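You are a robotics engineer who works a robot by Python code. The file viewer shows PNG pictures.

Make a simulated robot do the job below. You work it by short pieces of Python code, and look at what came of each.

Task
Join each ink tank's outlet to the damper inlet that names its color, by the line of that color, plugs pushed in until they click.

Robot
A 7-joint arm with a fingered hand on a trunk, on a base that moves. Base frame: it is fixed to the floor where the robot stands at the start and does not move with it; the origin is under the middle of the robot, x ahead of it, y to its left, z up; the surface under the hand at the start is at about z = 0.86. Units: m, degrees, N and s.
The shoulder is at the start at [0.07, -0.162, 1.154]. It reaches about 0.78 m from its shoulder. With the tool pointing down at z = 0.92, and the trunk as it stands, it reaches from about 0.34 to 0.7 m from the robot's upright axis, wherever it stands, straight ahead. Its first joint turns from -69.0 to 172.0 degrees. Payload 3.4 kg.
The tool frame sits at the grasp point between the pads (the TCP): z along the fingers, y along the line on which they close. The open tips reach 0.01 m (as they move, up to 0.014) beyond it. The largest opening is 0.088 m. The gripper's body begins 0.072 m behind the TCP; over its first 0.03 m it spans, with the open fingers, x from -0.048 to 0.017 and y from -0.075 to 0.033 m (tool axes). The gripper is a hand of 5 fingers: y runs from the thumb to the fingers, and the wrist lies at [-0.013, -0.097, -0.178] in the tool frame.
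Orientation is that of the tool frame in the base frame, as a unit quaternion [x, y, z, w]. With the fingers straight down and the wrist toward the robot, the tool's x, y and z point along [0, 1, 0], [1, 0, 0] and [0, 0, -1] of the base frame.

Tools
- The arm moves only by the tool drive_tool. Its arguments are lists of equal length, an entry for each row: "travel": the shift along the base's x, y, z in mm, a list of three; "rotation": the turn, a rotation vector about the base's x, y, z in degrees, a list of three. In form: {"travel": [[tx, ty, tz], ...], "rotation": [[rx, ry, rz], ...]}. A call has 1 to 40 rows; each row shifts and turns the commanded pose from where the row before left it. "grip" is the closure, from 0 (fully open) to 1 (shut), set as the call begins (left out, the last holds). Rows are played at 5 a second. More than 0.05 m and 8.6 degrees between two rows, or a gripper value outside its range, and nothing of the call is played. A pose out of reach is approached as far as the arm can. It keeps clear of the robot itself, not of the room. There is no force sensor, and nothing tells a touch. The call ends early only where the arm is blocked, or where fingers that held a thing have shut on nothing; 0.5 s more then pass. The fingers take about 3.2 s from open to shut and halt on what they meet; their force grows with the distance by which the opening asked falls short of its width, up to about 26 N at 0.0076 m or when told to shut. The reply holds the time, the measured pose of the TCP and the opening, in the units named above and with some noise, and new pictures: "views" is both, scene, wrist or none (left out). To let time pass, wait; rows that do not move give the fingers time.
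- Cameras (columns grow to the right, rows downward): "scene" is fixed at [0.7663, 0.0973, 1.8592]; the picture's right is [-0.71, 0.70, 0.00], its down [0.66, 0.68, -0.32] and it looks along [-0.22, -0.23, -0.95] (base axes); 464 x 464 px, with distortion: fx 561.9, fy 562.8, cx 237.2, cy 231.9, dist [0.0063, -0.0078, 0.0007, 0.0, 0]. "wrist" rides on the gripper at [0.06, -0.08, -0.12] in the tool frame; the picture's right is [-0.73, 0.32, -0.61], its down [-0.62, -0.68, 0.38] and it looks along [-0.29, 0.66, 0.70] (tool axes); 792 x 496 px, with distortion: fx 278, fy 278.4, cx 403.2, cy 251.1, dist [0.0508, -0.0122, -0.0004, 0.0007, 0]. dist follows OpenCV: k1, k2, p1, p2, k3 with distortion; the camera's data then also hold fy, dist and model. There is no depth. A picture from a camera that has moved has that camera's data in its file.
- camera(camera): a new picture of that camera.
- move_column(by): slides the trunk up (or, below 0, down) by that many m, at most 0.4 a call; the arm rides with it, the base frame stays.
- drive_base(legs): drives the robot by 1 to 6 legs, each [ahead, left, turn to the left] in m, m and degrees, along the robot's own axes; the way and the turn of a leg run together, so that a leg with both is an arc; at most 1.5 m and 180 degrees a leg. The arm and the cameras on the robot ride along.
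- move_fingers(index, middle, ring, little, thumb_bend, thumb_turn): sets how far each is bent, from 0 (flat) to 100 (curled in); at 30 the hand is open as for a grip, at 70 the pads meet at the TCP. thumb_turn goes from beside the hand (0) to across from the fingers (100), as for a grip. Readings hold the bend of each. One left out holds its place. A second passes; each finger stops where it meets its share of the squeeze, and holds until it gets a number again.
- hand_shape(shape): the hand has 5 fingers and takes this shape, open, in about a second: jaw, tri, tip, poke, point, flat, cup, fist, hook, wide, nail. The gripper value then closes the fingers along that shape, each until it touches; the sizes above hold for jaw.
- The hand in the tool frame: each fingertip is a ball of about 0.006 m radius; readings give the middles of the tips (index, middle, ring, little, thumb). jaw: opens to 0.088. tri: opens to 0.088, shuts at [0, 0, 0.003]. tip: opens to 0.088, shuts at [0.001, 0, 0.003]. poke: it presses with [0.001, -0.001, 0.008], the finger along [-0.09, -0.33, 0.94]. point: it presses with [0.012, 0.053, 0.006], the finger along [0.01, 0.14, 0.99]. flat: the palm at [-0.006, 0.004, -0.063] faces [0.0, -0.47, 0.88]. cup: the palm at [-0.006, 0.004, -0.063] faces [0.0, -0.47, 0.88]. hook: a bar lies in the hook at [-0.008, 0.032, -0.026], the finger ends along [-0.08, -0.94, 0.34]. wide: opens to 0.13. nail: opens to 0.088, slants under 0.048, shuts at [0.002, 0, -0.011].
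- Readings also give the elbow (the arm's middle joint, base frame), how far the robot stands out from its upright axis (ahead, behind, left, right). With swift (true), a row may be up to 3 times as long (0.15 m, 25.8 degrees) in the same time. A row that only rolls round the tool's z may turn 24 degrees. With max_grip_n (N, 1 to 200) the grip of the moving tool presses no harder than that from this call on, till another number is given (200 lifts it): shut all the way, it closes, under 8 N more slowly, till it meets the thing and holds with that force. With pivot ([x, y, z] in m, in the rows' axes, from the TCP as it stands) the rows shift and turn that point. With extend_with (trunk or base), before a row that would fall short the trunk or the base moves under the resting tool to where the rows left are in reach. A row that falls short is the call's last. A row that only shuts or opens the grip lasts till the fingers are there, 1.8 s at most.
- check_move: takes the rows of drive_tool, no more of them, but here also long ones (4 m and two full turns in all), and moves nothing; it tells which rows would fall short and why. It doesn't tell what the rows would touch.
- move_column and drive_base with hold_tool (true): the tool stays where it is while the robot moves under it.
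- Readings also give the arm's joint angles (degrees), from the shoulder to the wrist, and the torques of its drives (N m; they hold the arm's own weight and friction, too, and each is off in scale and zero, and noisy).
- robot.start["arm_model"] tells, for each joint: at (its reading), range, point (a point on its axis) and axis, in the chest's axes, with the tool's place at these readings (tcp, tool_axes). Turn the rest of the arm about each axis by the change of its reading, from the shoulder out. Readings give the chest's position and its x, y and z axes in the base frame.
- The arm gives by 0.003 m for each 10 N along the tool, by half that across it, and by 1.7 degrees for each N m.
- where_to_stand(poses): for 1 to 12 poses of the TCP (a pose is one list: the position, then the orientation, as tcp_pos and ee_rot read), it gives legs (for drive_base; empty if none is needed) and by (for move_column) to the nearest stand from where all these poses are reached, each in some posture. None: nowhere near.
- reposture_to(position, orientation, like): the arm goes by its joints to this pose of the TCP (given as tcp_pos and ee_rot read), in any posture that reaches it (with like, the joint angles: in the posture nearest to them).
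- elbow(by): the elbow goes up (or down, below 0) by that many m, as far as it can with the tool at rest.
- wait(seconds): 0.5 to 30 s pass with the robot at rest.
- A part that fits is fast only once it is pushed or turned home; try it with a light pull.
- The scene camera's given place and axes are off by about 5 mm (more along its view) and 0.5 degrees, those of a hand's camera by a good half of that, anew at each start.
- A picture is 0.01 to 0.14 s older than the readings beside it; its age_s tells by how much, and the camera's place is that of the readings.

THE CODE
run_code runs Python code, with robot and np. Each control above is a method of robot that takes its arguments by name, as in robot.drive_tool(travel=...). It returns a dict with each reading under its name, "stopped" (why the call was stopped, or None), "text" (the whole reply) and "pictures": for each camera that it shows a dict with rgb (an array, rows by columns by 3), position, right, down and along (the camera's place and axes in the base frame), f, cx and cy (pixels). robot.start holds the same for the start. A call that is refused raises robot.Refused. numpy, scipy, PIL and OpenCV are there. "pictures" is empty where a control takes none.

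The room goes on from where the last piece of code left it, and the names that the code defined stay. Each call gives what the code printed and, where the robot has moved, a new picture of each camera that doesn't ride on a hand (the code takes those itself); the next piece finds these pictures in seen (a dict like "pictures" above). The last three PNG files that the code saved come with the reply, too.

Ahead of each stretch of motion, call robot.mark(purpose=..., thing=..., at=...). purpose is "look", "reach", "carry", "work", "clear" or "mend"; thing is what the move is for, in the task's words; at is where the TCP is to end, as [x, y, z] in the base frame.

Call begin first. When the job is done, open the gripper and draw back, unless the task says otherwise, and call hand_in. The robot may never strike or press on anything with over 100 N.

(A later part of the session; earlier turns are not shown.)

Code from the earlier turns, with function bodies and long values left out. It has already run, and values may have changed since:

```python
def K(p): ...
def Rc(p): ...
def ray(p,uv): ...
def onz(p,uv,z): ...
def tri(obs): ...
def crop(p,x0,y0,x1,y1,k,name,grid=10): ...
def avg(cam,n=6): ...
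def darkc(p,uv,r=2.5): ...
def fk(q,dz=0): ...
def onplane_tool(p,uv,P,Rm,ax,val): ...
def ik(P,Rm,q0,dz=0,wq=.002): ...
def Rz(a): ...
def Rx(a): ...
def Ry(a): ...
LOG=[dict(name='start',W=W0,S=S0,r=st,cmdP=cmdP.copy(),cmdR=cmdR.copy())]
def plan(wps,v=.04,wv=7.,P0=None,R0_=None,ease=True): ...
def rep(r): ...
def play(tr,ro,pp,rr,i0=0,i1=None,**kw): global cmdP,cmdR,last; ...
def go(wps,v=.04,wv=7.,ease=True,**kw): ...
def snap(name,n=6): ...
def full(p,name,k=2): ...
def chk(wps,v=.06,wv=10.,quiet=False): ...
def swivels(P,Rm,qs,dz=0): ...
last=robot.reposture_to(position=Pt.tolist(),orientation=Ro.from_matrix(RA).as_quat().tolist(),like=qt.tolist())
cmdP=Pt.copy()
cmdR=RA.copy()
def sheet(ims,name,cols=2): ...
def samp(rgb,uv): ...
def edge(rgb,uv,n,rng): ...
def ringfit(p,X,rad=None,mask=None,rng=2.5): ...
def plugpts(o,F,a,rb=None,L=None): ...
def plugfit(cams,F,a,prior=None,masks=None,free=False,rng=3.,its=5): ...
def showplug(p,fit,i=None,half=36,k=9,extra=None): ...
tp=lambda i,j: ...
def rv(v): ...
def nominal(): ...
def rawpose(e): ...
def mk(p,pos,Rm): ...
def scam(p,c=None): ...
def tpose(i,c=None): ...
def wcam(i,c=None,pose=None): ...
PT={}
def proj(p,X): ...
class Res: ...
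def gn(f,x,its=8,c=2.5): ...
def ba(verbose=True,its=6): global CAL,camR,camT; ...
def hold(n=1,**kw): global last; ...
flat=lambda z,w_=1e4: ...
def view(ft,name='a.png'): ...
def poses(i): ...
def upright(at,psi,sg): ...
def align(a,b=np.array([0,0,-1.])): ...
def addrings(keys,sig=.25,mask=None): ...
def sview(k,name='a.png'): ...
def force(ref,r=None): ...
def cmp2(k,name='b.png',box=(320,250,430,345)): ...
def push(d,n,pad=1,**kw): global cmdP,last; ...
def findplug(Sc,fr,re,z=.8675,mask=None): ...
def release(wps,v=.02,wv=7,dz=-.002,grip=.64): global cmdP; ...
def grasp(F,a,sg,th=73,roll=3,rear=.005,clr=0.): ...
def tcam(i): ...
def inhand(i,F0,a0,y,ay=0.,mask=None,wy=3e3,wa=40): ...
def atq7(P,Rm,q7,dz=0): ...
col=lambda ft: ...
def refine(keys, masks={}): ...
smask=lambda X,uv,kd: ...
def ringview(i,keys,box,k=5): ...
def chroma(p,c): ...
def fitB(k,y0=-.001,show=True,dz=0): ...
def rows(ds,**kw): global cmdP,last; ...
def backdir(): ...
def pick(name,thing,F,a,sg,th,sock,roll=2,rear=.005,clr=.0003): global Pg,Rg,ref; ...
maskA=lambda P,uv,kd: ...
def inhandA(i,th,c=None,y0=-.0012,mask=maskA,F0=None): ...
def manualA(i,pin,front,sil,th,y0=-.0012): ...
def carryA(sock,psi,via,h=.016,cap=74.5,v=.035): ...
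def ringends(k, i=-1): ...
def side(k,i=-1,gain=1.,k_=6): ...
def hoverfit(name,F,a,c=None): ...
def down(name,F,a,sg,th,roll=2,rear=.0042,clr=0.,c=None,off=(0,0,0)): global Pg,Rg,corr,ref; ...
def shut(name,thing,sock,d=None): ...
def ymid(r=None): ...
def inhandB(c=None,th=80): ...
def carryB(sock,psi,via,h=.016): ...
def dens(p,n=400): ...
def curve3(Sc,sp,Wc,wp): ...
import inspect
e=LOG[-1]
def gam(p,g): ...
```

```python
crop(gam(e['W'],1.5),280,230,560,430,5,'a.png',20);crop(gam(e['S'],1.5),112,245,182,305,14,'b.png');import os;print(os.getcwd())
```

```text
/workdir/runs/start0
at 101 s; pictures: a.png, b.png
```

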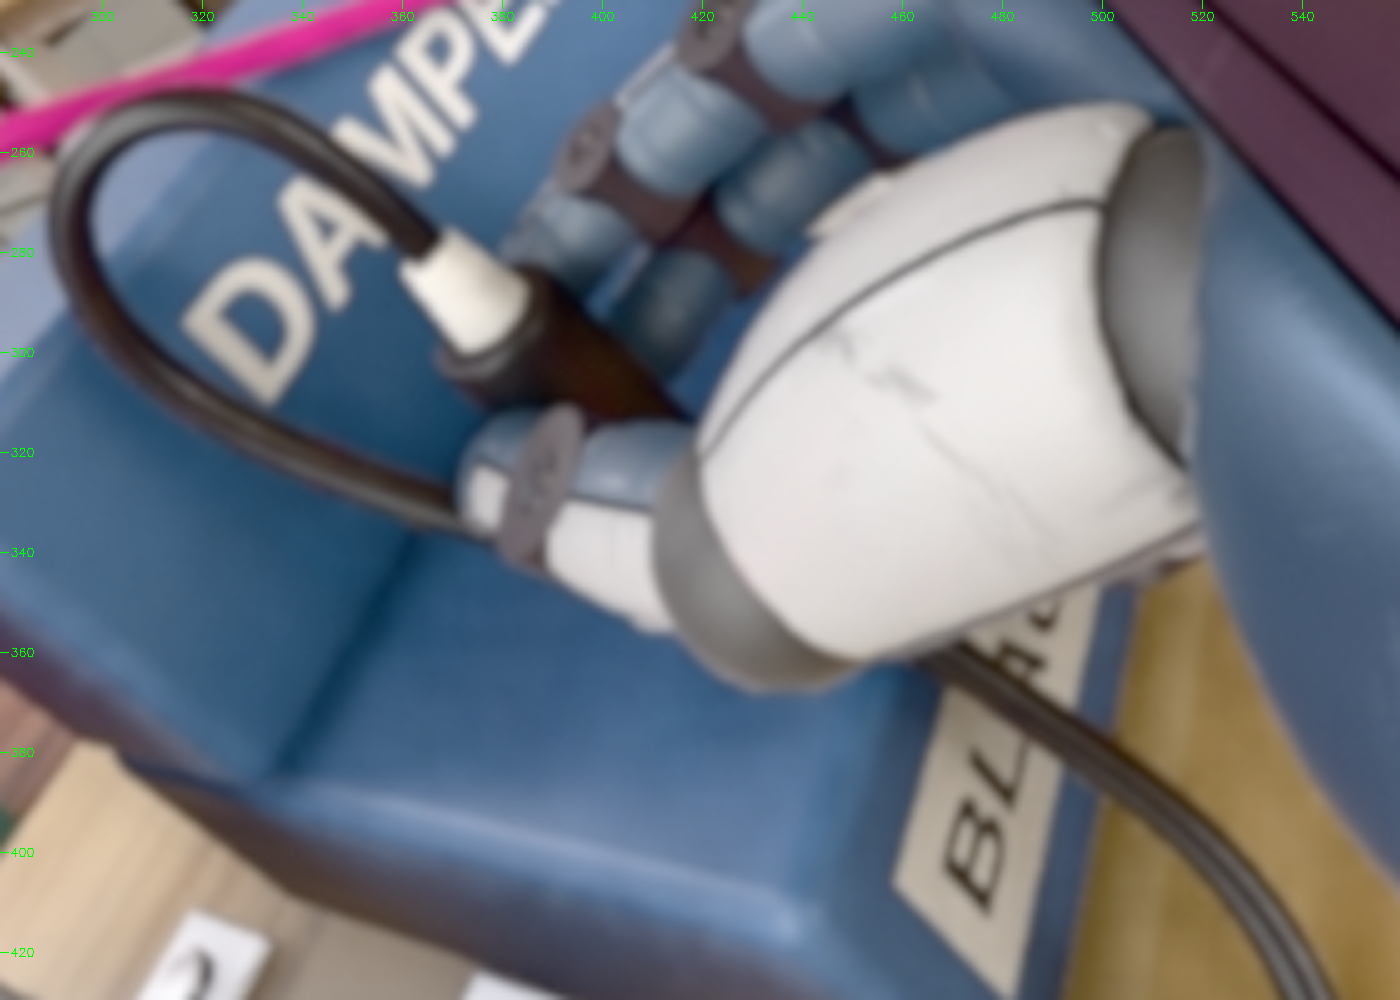

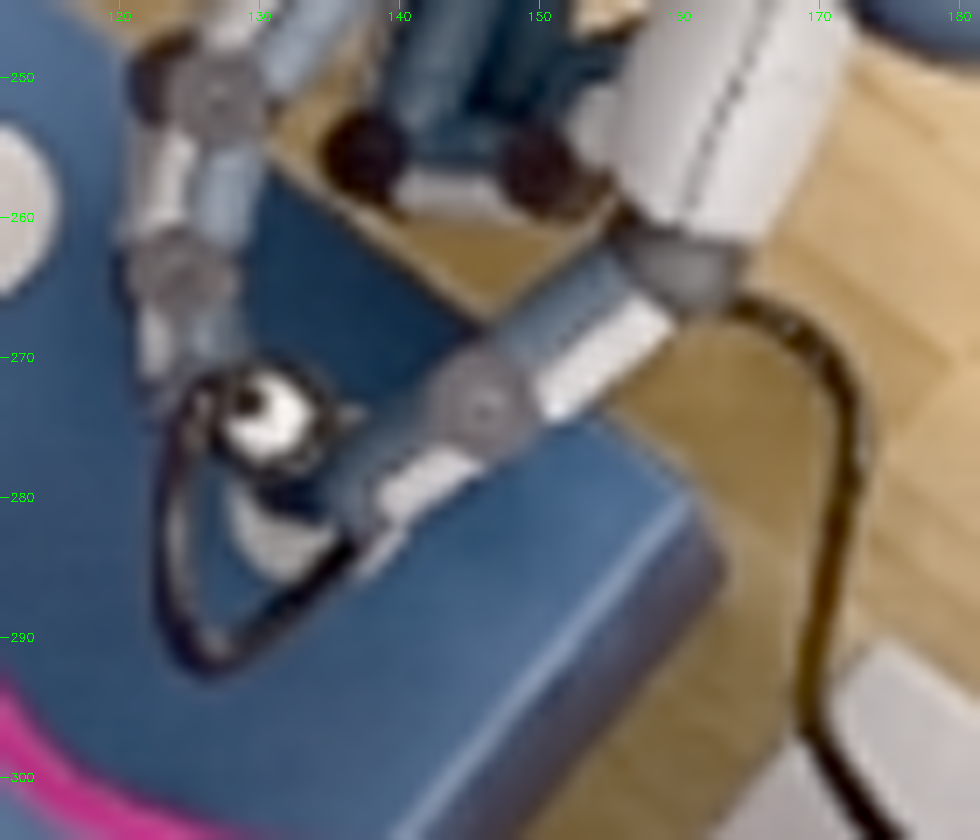

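```python
Wc,Sc=wcam(-1),scam(e['S'])
sp=[(129,273),(126,273),(124.3,277),(123.7,283),(124.3,288.5),(126.5,291.3),(129.5,290),(133,287),(136.3,284),(142,278.5),(150,271.5),(158,267.5),(164,266.5),(168.5,268),(171.5,272),(172.2,277),(171,284),(169.5,293),(170,298),(174,304)]
wp=[(320,251),(300,259),(294,275),(302,295),(320,311),(340,322),(360,330),(372,334),(390,338),(410,343),(430,349),(450,355),(470,363),(490,376),(510,390),(530,410)]
curve3(Sc,sp,Wc,wp)
P,Rm=tpose(-1)
print([((P+Rm@np.array(t)-PT['dK'])*1000).round(1) for t in last['fingertips']])
```

```text
(320, 251) [([128.0, 273.0], [2.0, 6.0, 76.0]), ([125.0, 274.0], [8.0, 4.0, 75.0])]
(300, 259) [([124.0, 280.0], [16.0, 11.0, 77.0])]
(294, 275) [([124.0, 287.0], [23.0, 18.0, 72.0]), ([151.0, 271.0], [-26.0, 31.0, 83.0]), ([153.0, 269.0], [-30.0, 32.0, 84.0]), ([154.0, 269.0], [-32.0, 33.0, 85.0]), ([155.0, 269.0], [-33.0, 33.0, 85.0])]
(302, 295) [([126.0, 291.0], [25.0, 22.0, 61.0]), ([128.0, 291.0], [21.0, 24.0, 62.0]), ([140.0, 280.0], [-4.0, 28.0, 70.0]), ([141.0, 280.0], [-4.0, 28.0, 70.0]), ([141.0, 279.0], [-6.0, 28.0, 71.0]), ([142.0, 279.0], [-7.0, 28.0, 71.0]), ([142.0, 278.0], [-8.0, 28.0, 71.0]), ([143.0, 278.0], [-9.0, 29.0, 72.0]), ([143.0, 277.0], [-11.0, 29.0, 72.0]), ([144.0, 276.0], [-12.0, 29.0, 73.0]), ([145.0, 276.0], [-13.0, 29.0, 73.0]), ([145.0, 275.0], [-14.0, 29.0, 74.0]), ([146.0, 275.0], [-16.0, 30.0, 74.0]), ([147.0, 274.0], [-18.0, 30.0, 75.0]), ([148.0, 273.0], [-21.0, 30.0, 76.0]), ([159.0, 267.0], [-39.0, 36.0, 81.0]), ([160.0, 267.0], [-40.0, 36.0, 81.0])]
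(320, 311) [([131.0, 289.0], [17.0, 23.0, 51.0]), ([132.0, 288.0], [14.0, 23.0, 52.0]), ([133.0, 287.0], [13.0, 24.0, 53.0]), ([134.0, 286.0], [10.0, 24.0, 54.0]), ([135.0, 286.0], [9.0, 24.0, 55.0]), ([135.0, 285.0], [7.0, 25.0, 55.0]), ([136.0, 284.0], [5.0, 25.0, 56.0]), ([137.0, 283.0], [3.0, 25.0, 57.0]), ([138.0, 283.0], [1.0, 25.0, 58.0]), ([138.0, 282.0], [0.0, 26.0, 58.0]), ([139.0, 281.0], [-1.0, 26.0, 59.0]), ([140.0, 281.0], [-3.0, 26.0, 59.0]), ([162.0, 267.0], [-44.0, 37.0, 75.0])]
(340, 322) [([131.0, 289.0], [16.0, 20.0, 39.0]), ([132.0, 288.0], [14.0, 20.0, 40.0]), ([133.0, 287.0], [11.0, 21.0, 41.0]), ([134.0, 286.0], [9.0, 21.0, 42.0]), ([135.0, 285.0], [7.0, 22.0, 43.0]), ([136.0, 284.0], [6.0, 22.0, 44.0]), ([137.0, 284.0], [3.0, 22.0, 45.0]), ([162.0, 267.0], [-45.0, 36.0, 68.0])]
(360, 330) [([129.0, 290.0], [19.0, 15.0, 24.0]), ([131.0, 289.0], [15.0, 16.0, 26.0]), ([132.0, 288.0], [13.0, 17.0, 28.0]), ([133.0, 287.0], [11.0, 17.0, 29.0]), ([134.0, 286.0], [9.0, 17.0, 30.0]), ([135.0, 285.0], [7.0, 18.0, 31.0]), ([136.0, 284.0], [5.0, 18.0, 32.0]), ([137.0, 284.0], [3.0, 19.0, 33.0]), ([137.0, 283.0], [1.0, 19.0, 34.0]), ([138.0, 282.0], [0.0, 19.0, 35.0]), ([162.0, 267.0], [-45.0, 33.0, 61.0])]
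(372, 334) [([131.0, 289.0], [16.0, 13.0, 18.0]), ([132.0, 288.0], [14.0, 14.0, 19.0]), ([133.0, 287.0], [12.0, 14.0, 20.0]), ([133.0, 287.0], [10.0, 14.0, 21.0]), ([134.0, 286.0], [8.0, 15.0, 23.0]), ([135.0, 285.0], [6.0, 15.0, 24.0]), ([136.0, 284.0], [4.0, 16.0, 25.0]), ([137.0, 284.0], [3.0, 16.0, 26.0]), ([137.0, 283.0], [1.0, 17.0, 27.0]), ([138.0, 282.0], [-0.0, 17.0, 28.0]), ([139.0, 282.0], [-2.0, 17.0, 29.0]), ([139.0, 281.0], [-3.0, 18.0, 30.0]), ([140.0, 280.0], [-5.0, 18.0, 31.0]), ([162.0, 267.0], [-45.0, 31.0, 57.0])]
(390, 338) [([126.0, 291.0], [24.0, 5.0, -0.0]), ([128.0, 291.0], [21.0, 6.0, 1.0]), ([137.0, 283.0], [1.0, 12.0, 16.0]), ([138.0, 283.0], [-0.0, 13.0, 17.0]), ([138.0, 282.0], [-2.0, 13.0, 18.0]), ([139.0, 282.0], [-3.0, 13.0, 19.0]), ([139.0, 281.0], [-4.0, 14.0, 20.0]), ([140.0, 280.0], [-5.0, 14.0, 21.0]), ([141.0, 280.0], [-7.0, 14.0, 22.0]), ([141.0, 279.0], [-8.0, 15.0, 23.0]), ([142.0, 279.0], [-9.0, 15.0, 24.0]), ([142.0, 278.0], [-10.0, 15.0, 25.0]), ([143.0, 278.0], [-11.0, 16.0, 25.0]), ([143.0, 277.0], [-12.0, 16.0, 26.0]), ([144.0, 277.0], [-14.0, 16.0, 27.0]), ([144.0, 276.0], [-15.0, 17.0, 28.0]), ([145.0, 276.0], [-17.0, 17.0, 29.0]), ([160.0, 267.0], [-43.0, 28.0, 49.0])]
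(410, 343) [([125.0, 290.0], [24.0, -3.0, -16.0]), ([142.0, 278.0], [-11.0, 11.0, 13.0]), ([143.0, 278.0], [-12.0, 11.0, 14.0]), ([143.0, 277.0], [-14.0, 12.0, 15.0]), ([144.0, 277.0], [-15.0, 12.0, 16.0]), ([144.0, 276.0], [-16.0, 12.0, 17.0]), ([145.0, 276.0], [-17.0, 13.0, 18.0]), ([146.0, 275.0], [-19.0, 13.0, 19.0]), ([146.0, 274.0], [-20.0, 14.0, 20.0]), ([147.0, 274.0], [-22.0, 14.0, 22.0]), ([148.0, 273.0], [-25.0, 15.0, 24.0]), ([158.0, 268.0], [-41.0, 22.0, 37.0]), ([158.0, 267.0], [-41.0, 23.0, 38.0]), ([159.0, 267.0], [-43.0, 24.0, 39.0]), ([160.0, 267.0], [-45.0, 25.0, 41.0])]
(430, 349) [([125.0, 289.0], [23.0, -10.0, -34.0]), ([147.0, 274.0], [-21.0, 10.0, 8.0]), ([147.0, 273.0], [-23.0, 10.0, 10.0]), ([148.0, 273.0], [-25.0, 11.0, 12.0]), ([155.0, 269.0], [-37.0, 17.0, 23.0]), ([155.0, 269.0], [-38.0, 17.0, 24.0]), ([156.0, 268.0], [-39.0, 17.0, 25.0]), ([156.0, 268.0], [-39.0, 18.0, 26.0]), ([157.0, 268.0], [-40.0, 18.0, 27.0]), ([157.0, 268.0], [-41.0, 19.0, 27.0]), ([158.0, 267.0], [-42.0, 20.0, 29.0]), ([159.0, 267.0], [-43.0, 20.0, 29.0]), ([160.0, 267.0], [-45.0, 21.0, 31.0])]
(450, 355) [([124.0, 288.0], [22.0, -18.0, -54.0]), ([151.0, 271.0], [-32.0, 9.0, 5.0]), ([153.0, 270.0], [-35.0, 11.0, 9.0]), ([154.0, 269.0], [-37.0, 12.0, 11.0]), ([155.0, 269.0], [-38.0, 13.0, 12.0]), ([155.0, 269.0], [-39.0, 13.0, 13.0]), ([156.0, 268.0], [-40.0, 14.0, 14.0]), ([156.0, 268.0], [-41.0, 14.0, 15.0]), ([157.0, 268.0], [-42.0, 15.0, 16.0]), ([158.0, 268.0], [-43.0, 15.0, 17.0]), ([158.0, 267.0], [-44.0, 16.0, 19.0])]
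(470, 363) [([124.0, 287.0], [21.0, -26.0, -77.0]), ([151.0, 271.0], [-33.0, 5.0, -8.0]), ([153.0, 270.0], [-36.0, 7.0, -4.0]), ([154.0, 269.0], [-38.0, 8.0, -2.0]), ([155.0, 269.0], [-39.0, 9.0, -0.0]), ([155.0, 268.0], [-40.0, 9.0, 1.0]), ([156.0, 268.0], [-42.0, 10.0, 2.0]), ([157.0, 268.0], [-42.0, 11.0, 4.0])]
(490, 376) [([124.0, 288.0], [21.0, -33.0, -107.0]), ([151.0, 271.0], [-33.0, 0.0, -27.0]), ([153.0, 270.0], [-37.0, 2.0, -22.0]), ([154.0, 269.0], [-38.0, 3.0, -19.0]), ([154.0, 269.0], [-40.0, 4.0, -17.0]), ([155.0, 269.0], [-41.0, 5.0, -16.0]), ([156.0, 268.0], [-42.0, 6.0, -14.0]), ([156.0, 268.0], [-43.0, 7.0, -13.0]), ([157.0, 268.0], [-43.0, 7.0, -11.0]), ([158.0, 268.0], [-45.0, 8.0, -9.0]), ([158.0, 267.0], [-46.0, 9.0, -8.0]), ([159.0, 267.0], [-47.0, 10.0, -6.0])]
(510, 390) [([125.0, 290.0], [22.0, -40.0, -142.0]), ([143.0, 277.0], [-19.0, -14.0, -73.0]), ([144.0, 277.0], [-19.0, -13.0, -72.0]), ([144.0, 276.0], [-20.0, -13.0, -70.0]), ([145.0, 276.0], [-22.0, -12.0, -67.0]), ([146.0, 275.0], [-23.0, -11.0, -65.0]), ([146.0, 275.0], [-24.0, -11.0, -63.0]), ([147.0, 274.0], [-26.0, -10.0, -60.0]), ([148.0, 273.0], [-28.0, -9.0, -57.0]), ([149.0, 272.0], [-31.0, -7.0, -51.0]), ([157.0, 268.0], [-45.0, 4.0, -27.0]), ([158.0, 268.0], [-46.0, 5.0, -25.0]), ([159.0, 267.0], [-48.0, 6.0, -23.0]), ([160.0, 267.0], [-50.0, 8.0, -19.0])]
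(530, 410) [([130.0, 289.0], [13.0, -39.0, -166.0]), ([132.0, 288.0], [9.0, -37.0, -160.0]), ([163.0, 266.0], [-55.0, 8.0, -31.0])]
[array([  3.7, -11. ,  35.1]), array([  0.5, -12.2,  20.9]), array([-60.7, -10.9,  17.9]), array([-66.5, -12.2,   9.2]), array([-3.6, 10. , 26.7])]
at 101 s; pictures: none, as the robot has not moved
```

```python
robot.mark(purpose='work',thing='push black plug into the BLACK damper inlet',at=[.729,-.189,.92])
ref=last
rows([[.2,.1,-2.2]]*4+[[0,0,0]])
snap('K- in');refine(['dC']);sview('dK');e=LOG[-1];crop(gam(e['W'],1.5),280,230,560,430,4,'b.png',20);
```

```text
t 102.2 stopped None tcp [ 0.73   -0.1901  0.9263] err mm [-0.7 -1.2  4.1] rot err [ 0.07 -0.29  0.24] gap 0.0128
  q [41.8, 14.8, -35.1, 65.7, -42.4, -50.2, 157.0] tau [9.43, -0.05, 1.51, 2.06, -0.04, -0.04, -0.14] chest [-0.0005, -0.0011, 1.1544]
force on hand [ 3.9 -0.5  5. ]
   [[0.0079, 0.012, 0.0029], [-0.0069, 0.0116, 0.0022], [0.0019, -0.0106, 0.0017]] [0.2884, -0.2268, 0.9428]
dC [-0.87  0.03] 12.18 0.21 60
frame [-0.49 -0.18 -0.26  0.01  0.01 -0.03]
apex-socket mm [ 1.1 -1.3 -3.8] axis [ 0.005  0.001 -1.   ] tool-cmd [-1.1 -1.1  3.9]
at 102 s; pictures: scene, a.png, b.png
```

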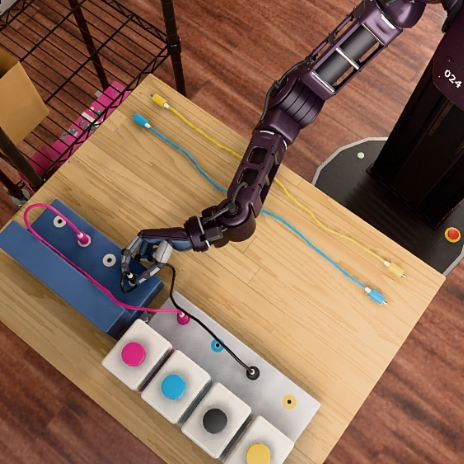

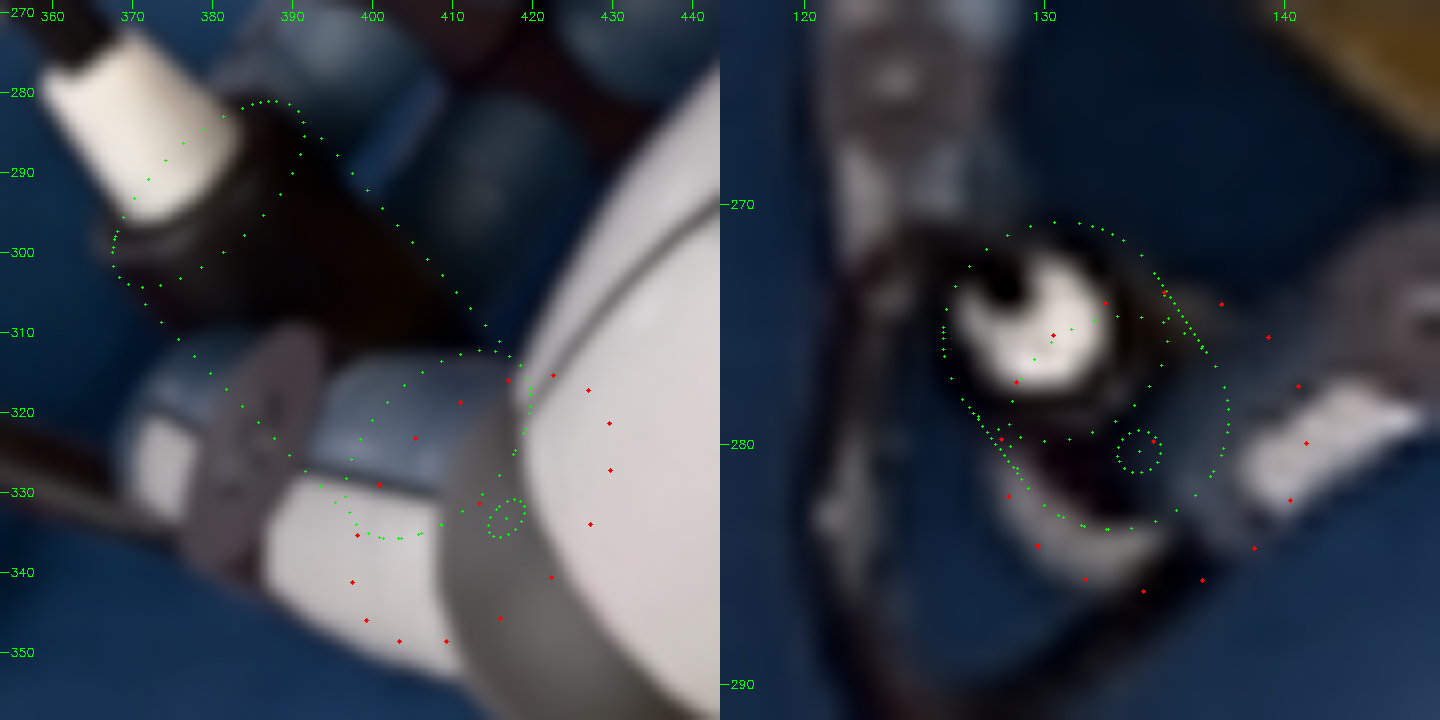

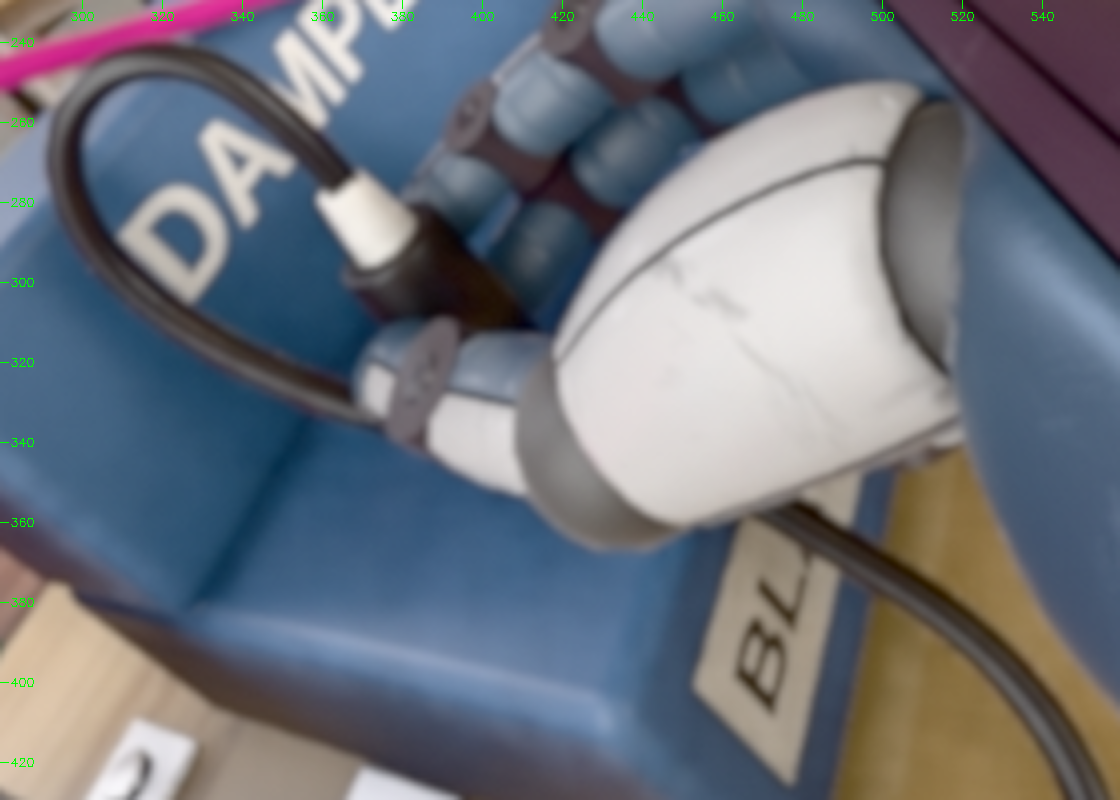

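```python
rows([[-.4,1.0,-.8],[-.3,.9,-1.2]]+[[.3,.35,-2.2]]*4+[[0,0,0]],max_grip_n=22)
snap('K- p1');refine(['dC']);sview('dK');e=LOG[-1];crop(gam(e['W'],1.5),280,230,560,430,4,'b.png',20);
```

```text
t 103.7 stopped None tcp [ 0.7286 -0.1875  0.9189] err mm [-2.6 -1.9  7.5] rot err [-0.2  -0.5  -0.13] gap 0.0094
  q [41.5, 13.9, -35.2, 63.6, -44.8, -49.5, 159.2] tau [6.75, -2.06, 0.31, 0.84, 1.18, 0.6, -0.28] chest [-0.001, -0.0017, 1.1541]
force on hand [-3.9 -3.1 11.9]
   [[0.0099, 0.0123, 0.0036], [-0.0031, 0.0125, 0.0028], [0.0045, -0.0101, 0.0012]] [0.2915, -0.2189, 0.9428]
dC [-0.21 -0.74] 12.33 0.22 60
frame [ 0.02  0.2  -0.49  0.03  0.    0.  ]
apex-socket mm [ -0.2   0.6 -12.4] axis [ 0.009 -0.002 -1.   ] tool-cmd [-3.  -2.5  6.1]
at 104 s; pictures: scene, a.png, b.png
```

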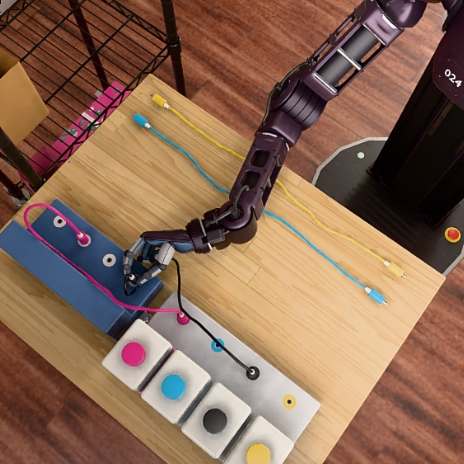

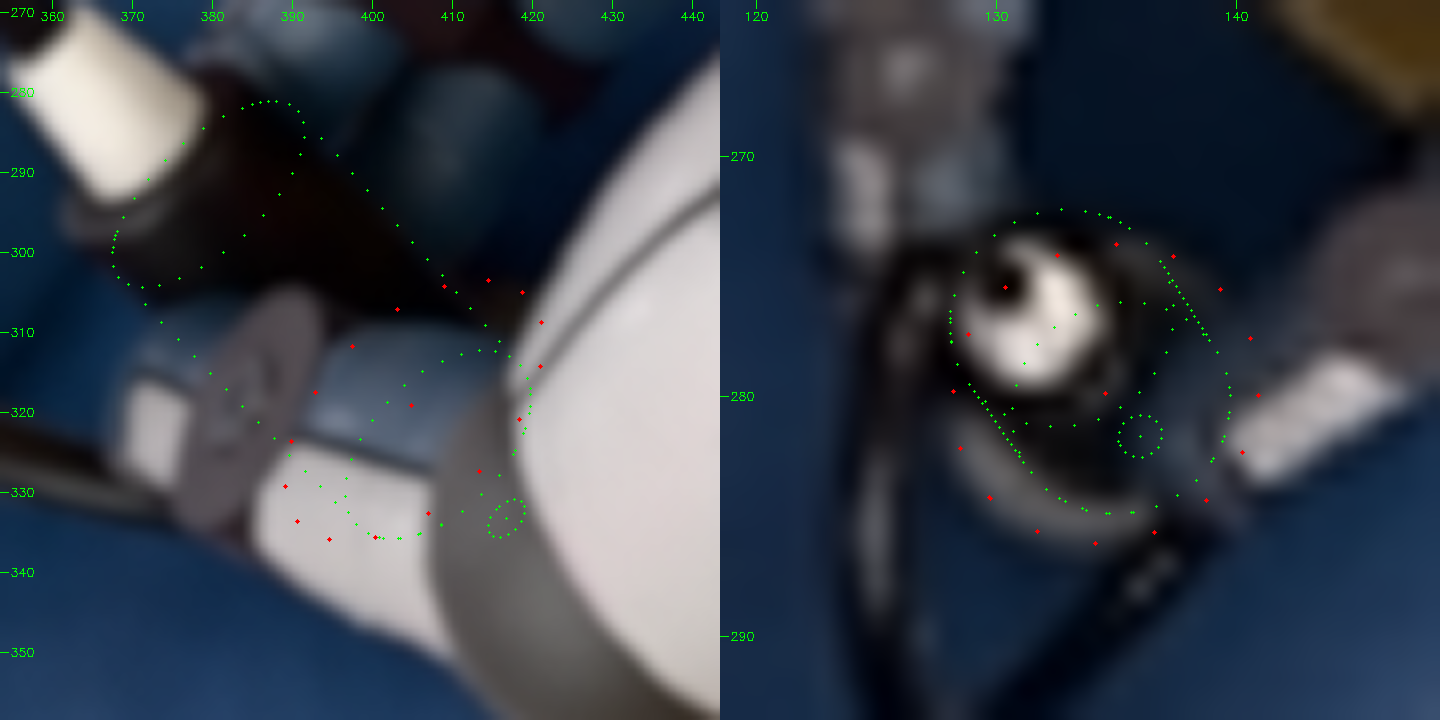

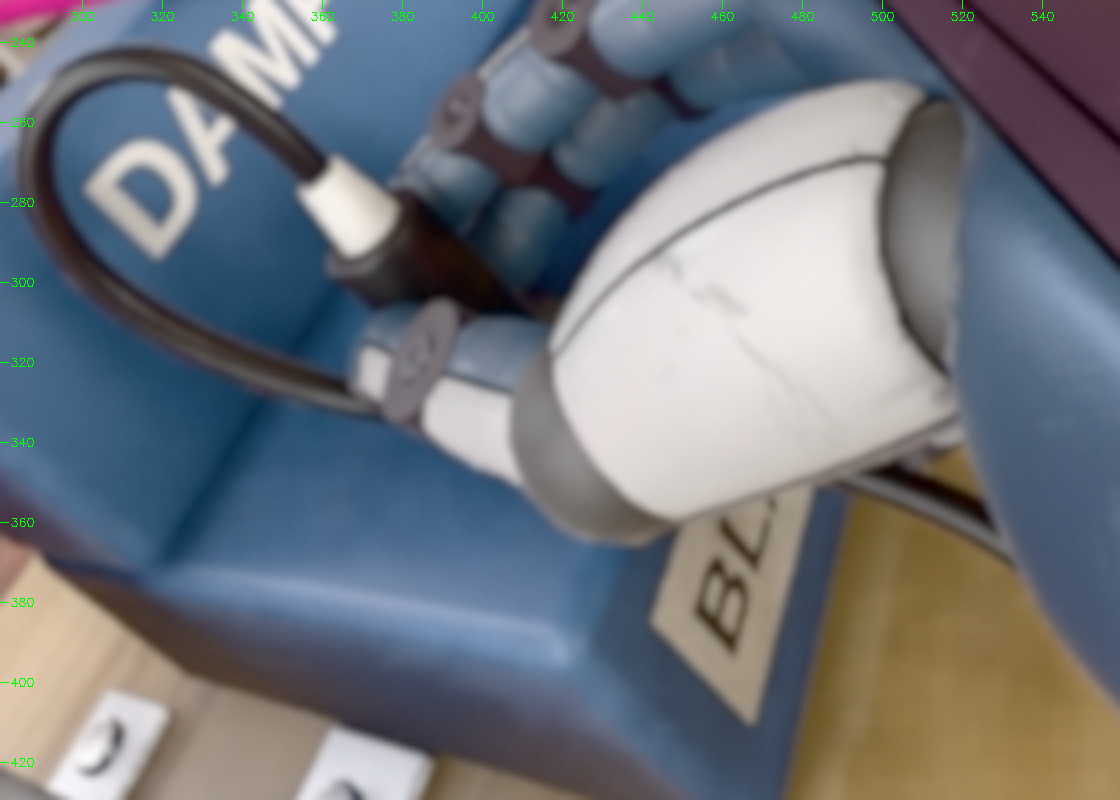

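```python
rows([[.2,.3,-2.]]*2+[[0,0,0]],max_grip_n=23)
snap('K- p2');refine(['dC']);sview('dK');e=LOG[-1];crop(gam(e['W'],1.5),280,230,560,430,4,'b.png',20);
```

```text
t 104.5 stopped None tcp [ 0.729  -0.1873  0.916 ] err mm [-2.6 -2.3  8.6] rot err [ 0.08 -0.71 -0.07] gap 0.009
  q [41.5, 13.7, -35.2, 63.0, -45.5, -49.1, 160.0] tau [4.0, -2.9, -0.12, -0.67, 1.62, 0.71, -0.34] chest [-0.0021, -0.0022, 1.1541]
force on hand [-5.1 -3.7 15.7]
   [[0.0103, 0.013, 0.0044], [-0.0031, 0.0125, 0.0028], [0.0047, -0.0098, 0.002]] [0.291, -0.2162, 0.9386]
dC [-0.45  0.5 ] 12.09 0.29 60
frame [-0.34 -0.26  0.13 -0.01  0.   -0.02]
apex-socket mm [  0.1   0.7 -13.4] axis [ 0.012 -0.    -1.   ] tool-cmd [-3.2 -3.   9. ]
at 105 s; pictures: scene, a.png, b.png
```

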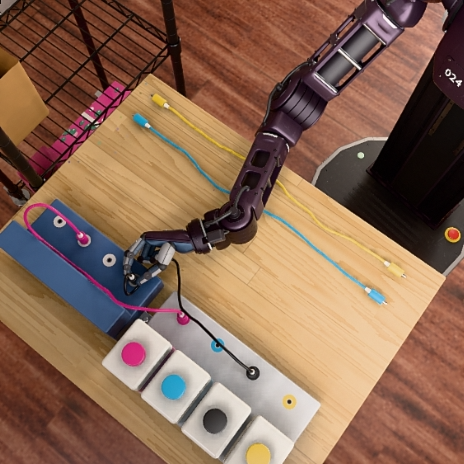

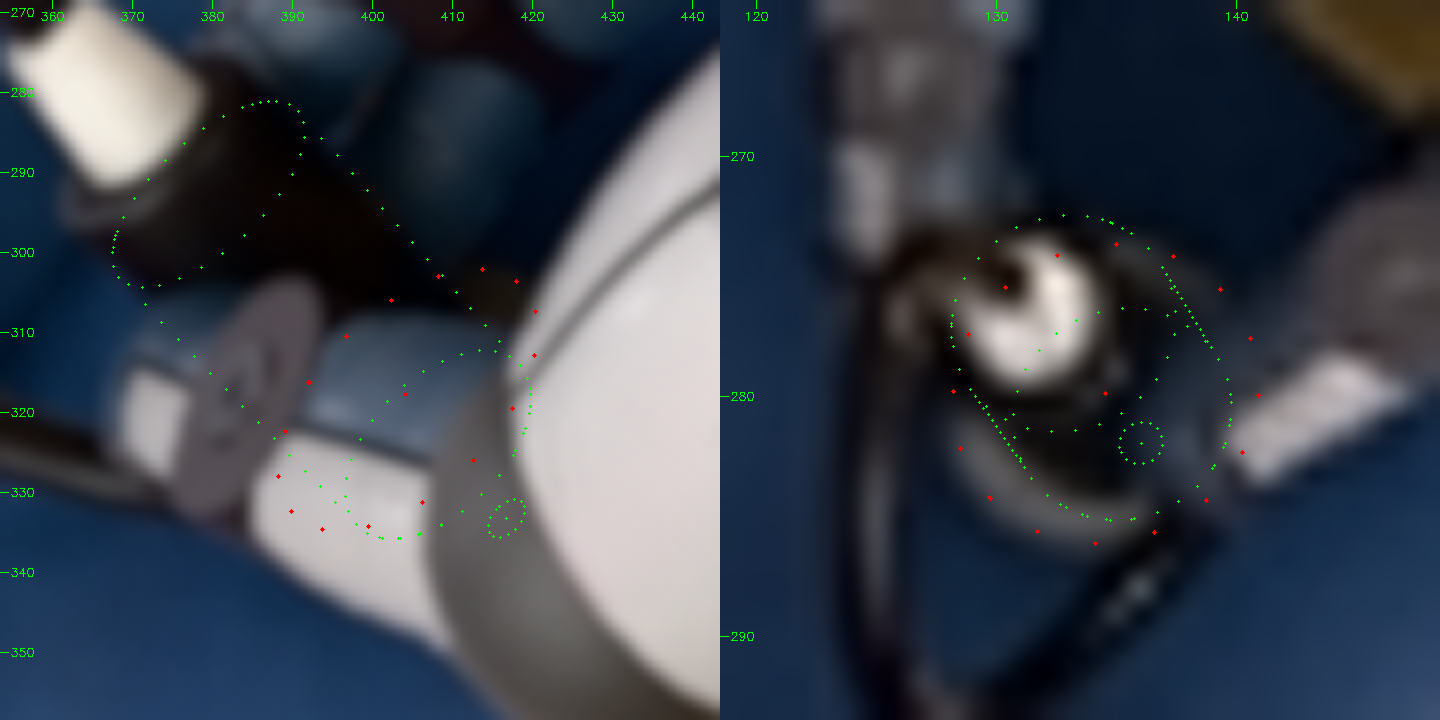

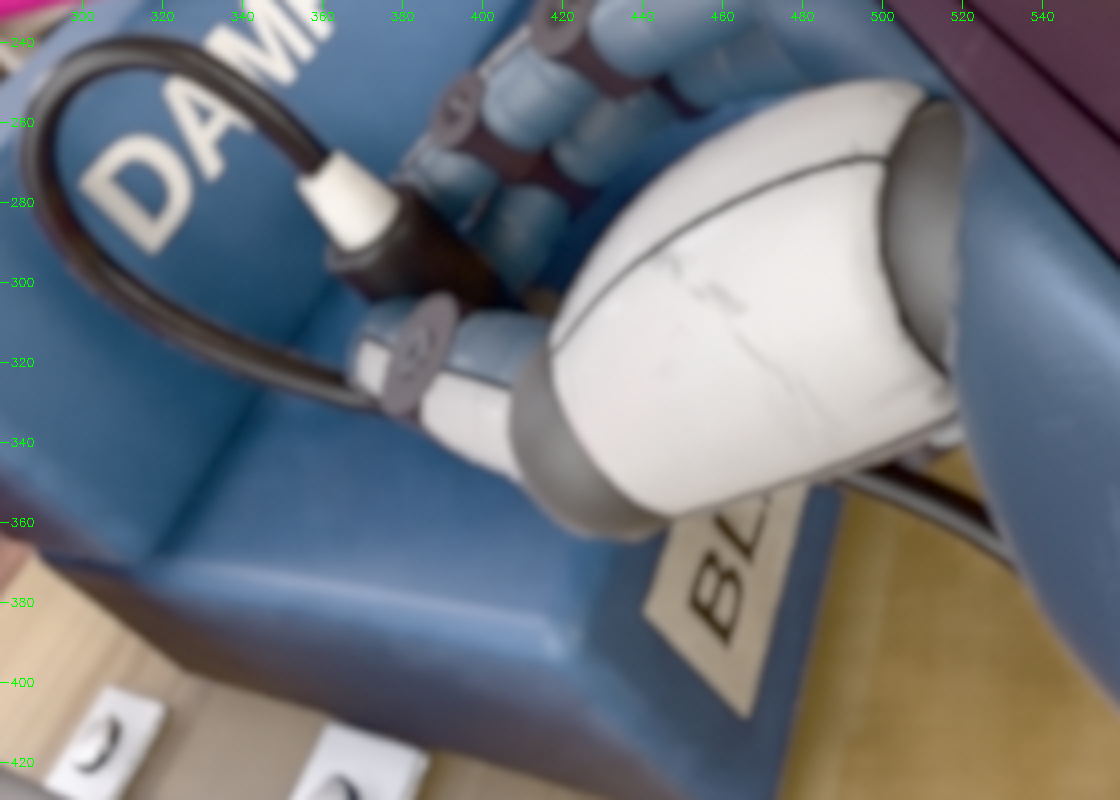

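```python
print([(i,l['name']) for i,l in enumerate(LOG)][-40:])
iM=[i for i,l in enumerate(LOG) if l['name'].startswith('M-')]
print(cmdP)
sheet([side('dK',-2,1.6,4),side('dK',-1,1.6,4),side('dM',iM[-2],1.2,4)],'a.png',3)
```

```text
[(20, 'M- at'), (21, 'M- shut'), (22, 'M- shut b'), (23, 'M- at2'), (24, 'M- shut2'), (25, 'M- lift'), (26, 'M- hover2'), (27, 'M- near'), (28, 'M- in1'), (29, 'M- in2'), (30, 'M- in3'), (31, 'M- pull'), (32, 'M- left'), (33, 'K+ hover'), (34, 'K+ at'), (35, 'K+ shut'), (36, 'K+ lift'), (37, 'K+ hover2'), (38, 'K+ near'), (39, 'K+ in1'), (40, 'K+ in2'), (41, 'K+ in3'), (42, 'K+ pull'), (43, 'K+ left'), (44, 'K+ re'), (45, 'K+ re2'), (46, 'K+ re3'), (47, 'K+ re4'), (48, 'K+ left2'), (49, 'K- hover'), (50, 'K- at'), (51, 'K- shut'), (52, 'K- lift'), (53, 'K- hover2'), (54, 'K- sweep'), (55, 'K- near'), (56, 'K- near2'), (57, 'K- in'), (58, 'K- p1'), (59, 'K- p2')]
[ 0.7316 -0.185   0.9074]
at 105 s; pictures: a.png
```

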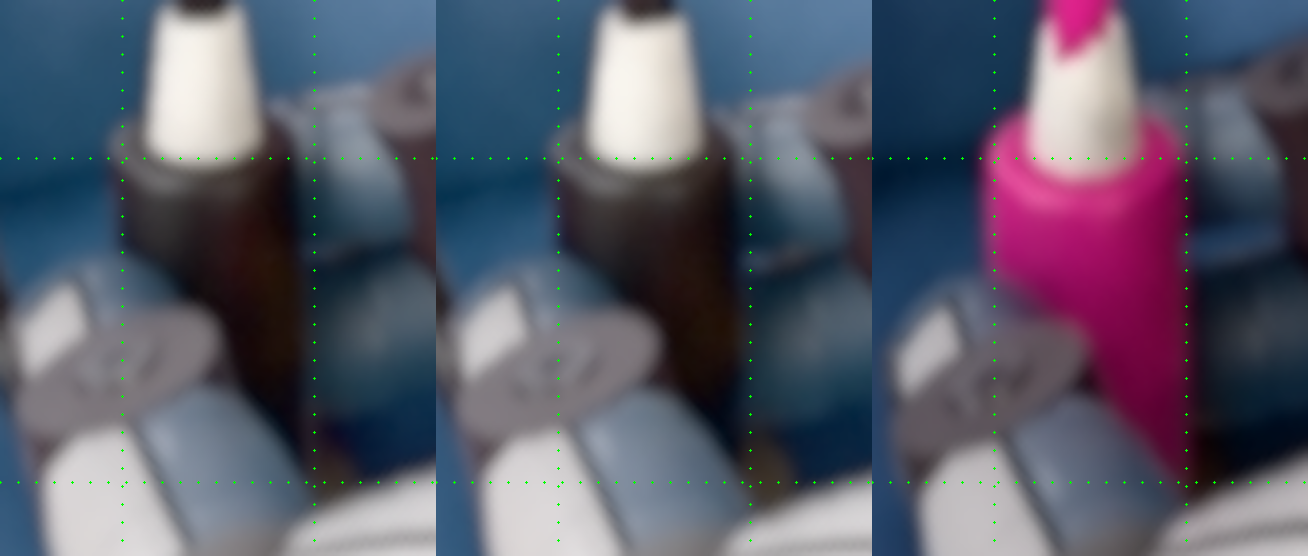

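```python
robot.mark(purpose='work',thing='light pull on the black plug in the BLACK inlet',at=[.729,-.188,.923])
rows([[-.5,-.5,3.2]]*5+[[0,0,0]],max_grip_n=20)
snap('K- pull');refine(['dC']);sview('dK');sheet([side('dK',-2,1.6,4),side('dK',-1,1.6,4),side('dM',31,1.2,4)],'b.png',3)
```

```text
t 105.8 stopped None tcp [ 0.7304 -0.1872  0.9199] err mm [ 1.3  0.3 -3.5] rot err [0.14 0.36 0.05] gap 0.0078
  q [41.1, 14.4, -34.6, 65.9, -42.7, -50.5, 156.5] tau [18.2, 0.55, 2.59, 5.86, -1.73, 0.84, 0.14] chest [0.0019, -0.0018, 1.1527]
force on hand [ 0.8 -1.  -6.7]
   [[0.0079, 0.0111, 0.004], [-0.0049, 0.0113, 0.0025], [0.0024, -0.0107, 0.0018]] [0.2876, -0.2205, 0.9403]
dC [-1.98  0.68] 12.15 0.25 60
frame [-1.28 -0.58 -0.24  0.01  0.01 -0.06]
apex-socket mm [ -0.3   0.6 -10.2] axis [-0.006  0.002 -1.   ] tool-cmd [-0.7 -0.7 -3.7]
at 106 s; pictures: scene, a.png, b.png
```

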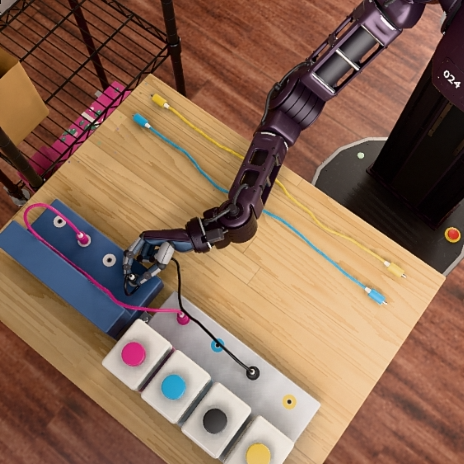

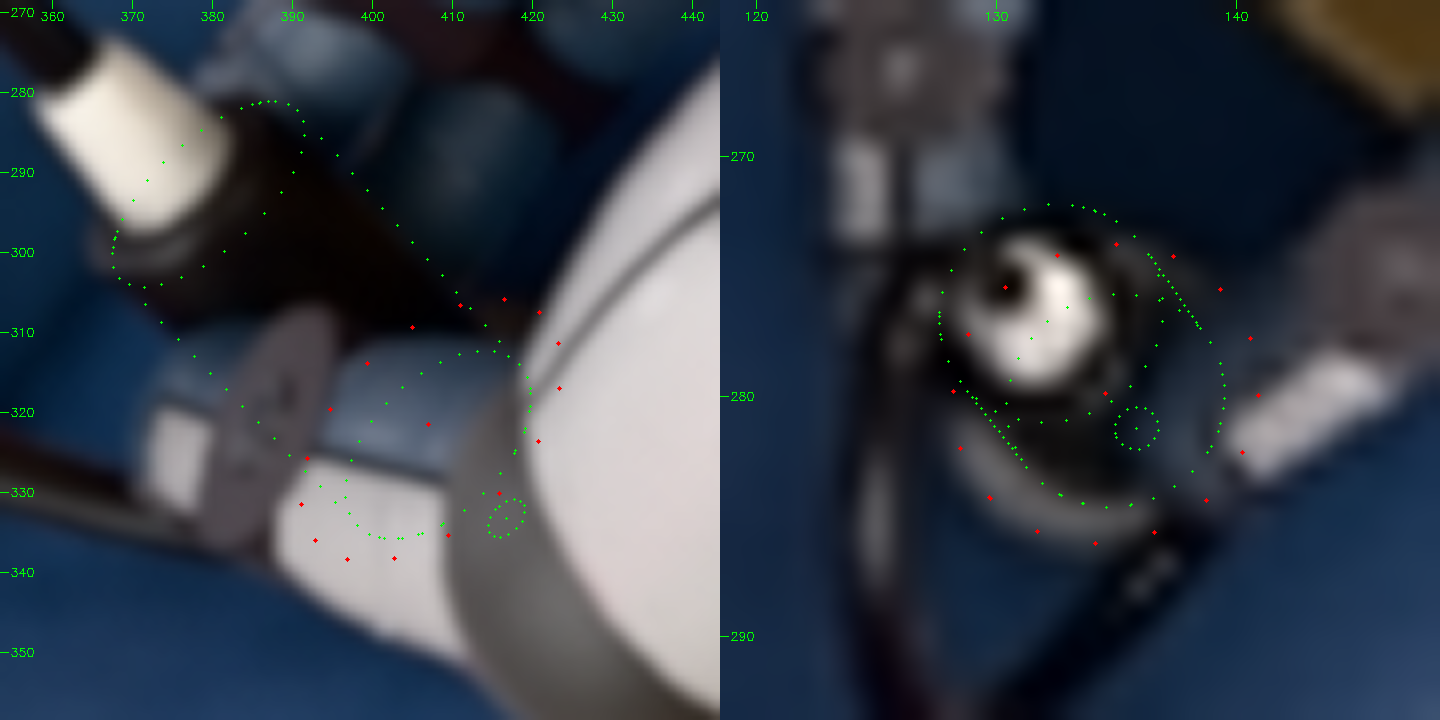

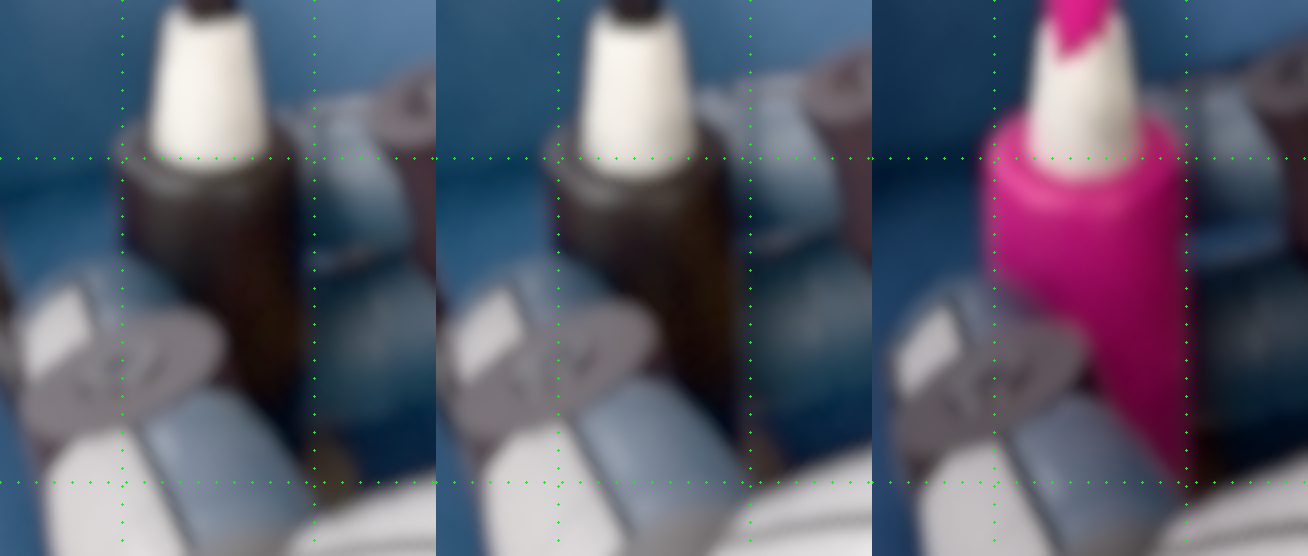

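```python
back=backdir()
robot.mark(purpose='clear',thing='black plug in the BLACK inlet',at=(cmdP+back*.045+[0,0,.025]).tolist())
release([(cmdP+back*.02+[0,0,.005],cmdR),(cmdP+back*.045+[0,0,.025],cmdR)],dz=-.003)
e=snap('K- left');refine(['dC']);full(e['W'],'a.png');full(e['S'],'c.png');sheet([side('dK',-1,1.6,5)],'b.png',1)
```

```text
t 107.9 stopped None tcp [ 0.6832 -0.1973  0.9475] err mm [-1.9 -0.1 -0.9] rot err [0.01 0.02 0.07] gap 0.033
  q [34.8, 20.8, -33.5, 85.5, -36.1, -59.0, 148.4] tau [11.32, 1.72, 2.59, 3.83, -0.73, 0.48, 0.0] chest [0.0006, -0.0018, 1.1535]
dC [ 0.26 -0.93] 10.87 0.21 52
frame [ 0.28  0.49 -0.44  0.03  0.01  0.03]
at 108 s; pictures: scene, a.png, c.png, b.png
```

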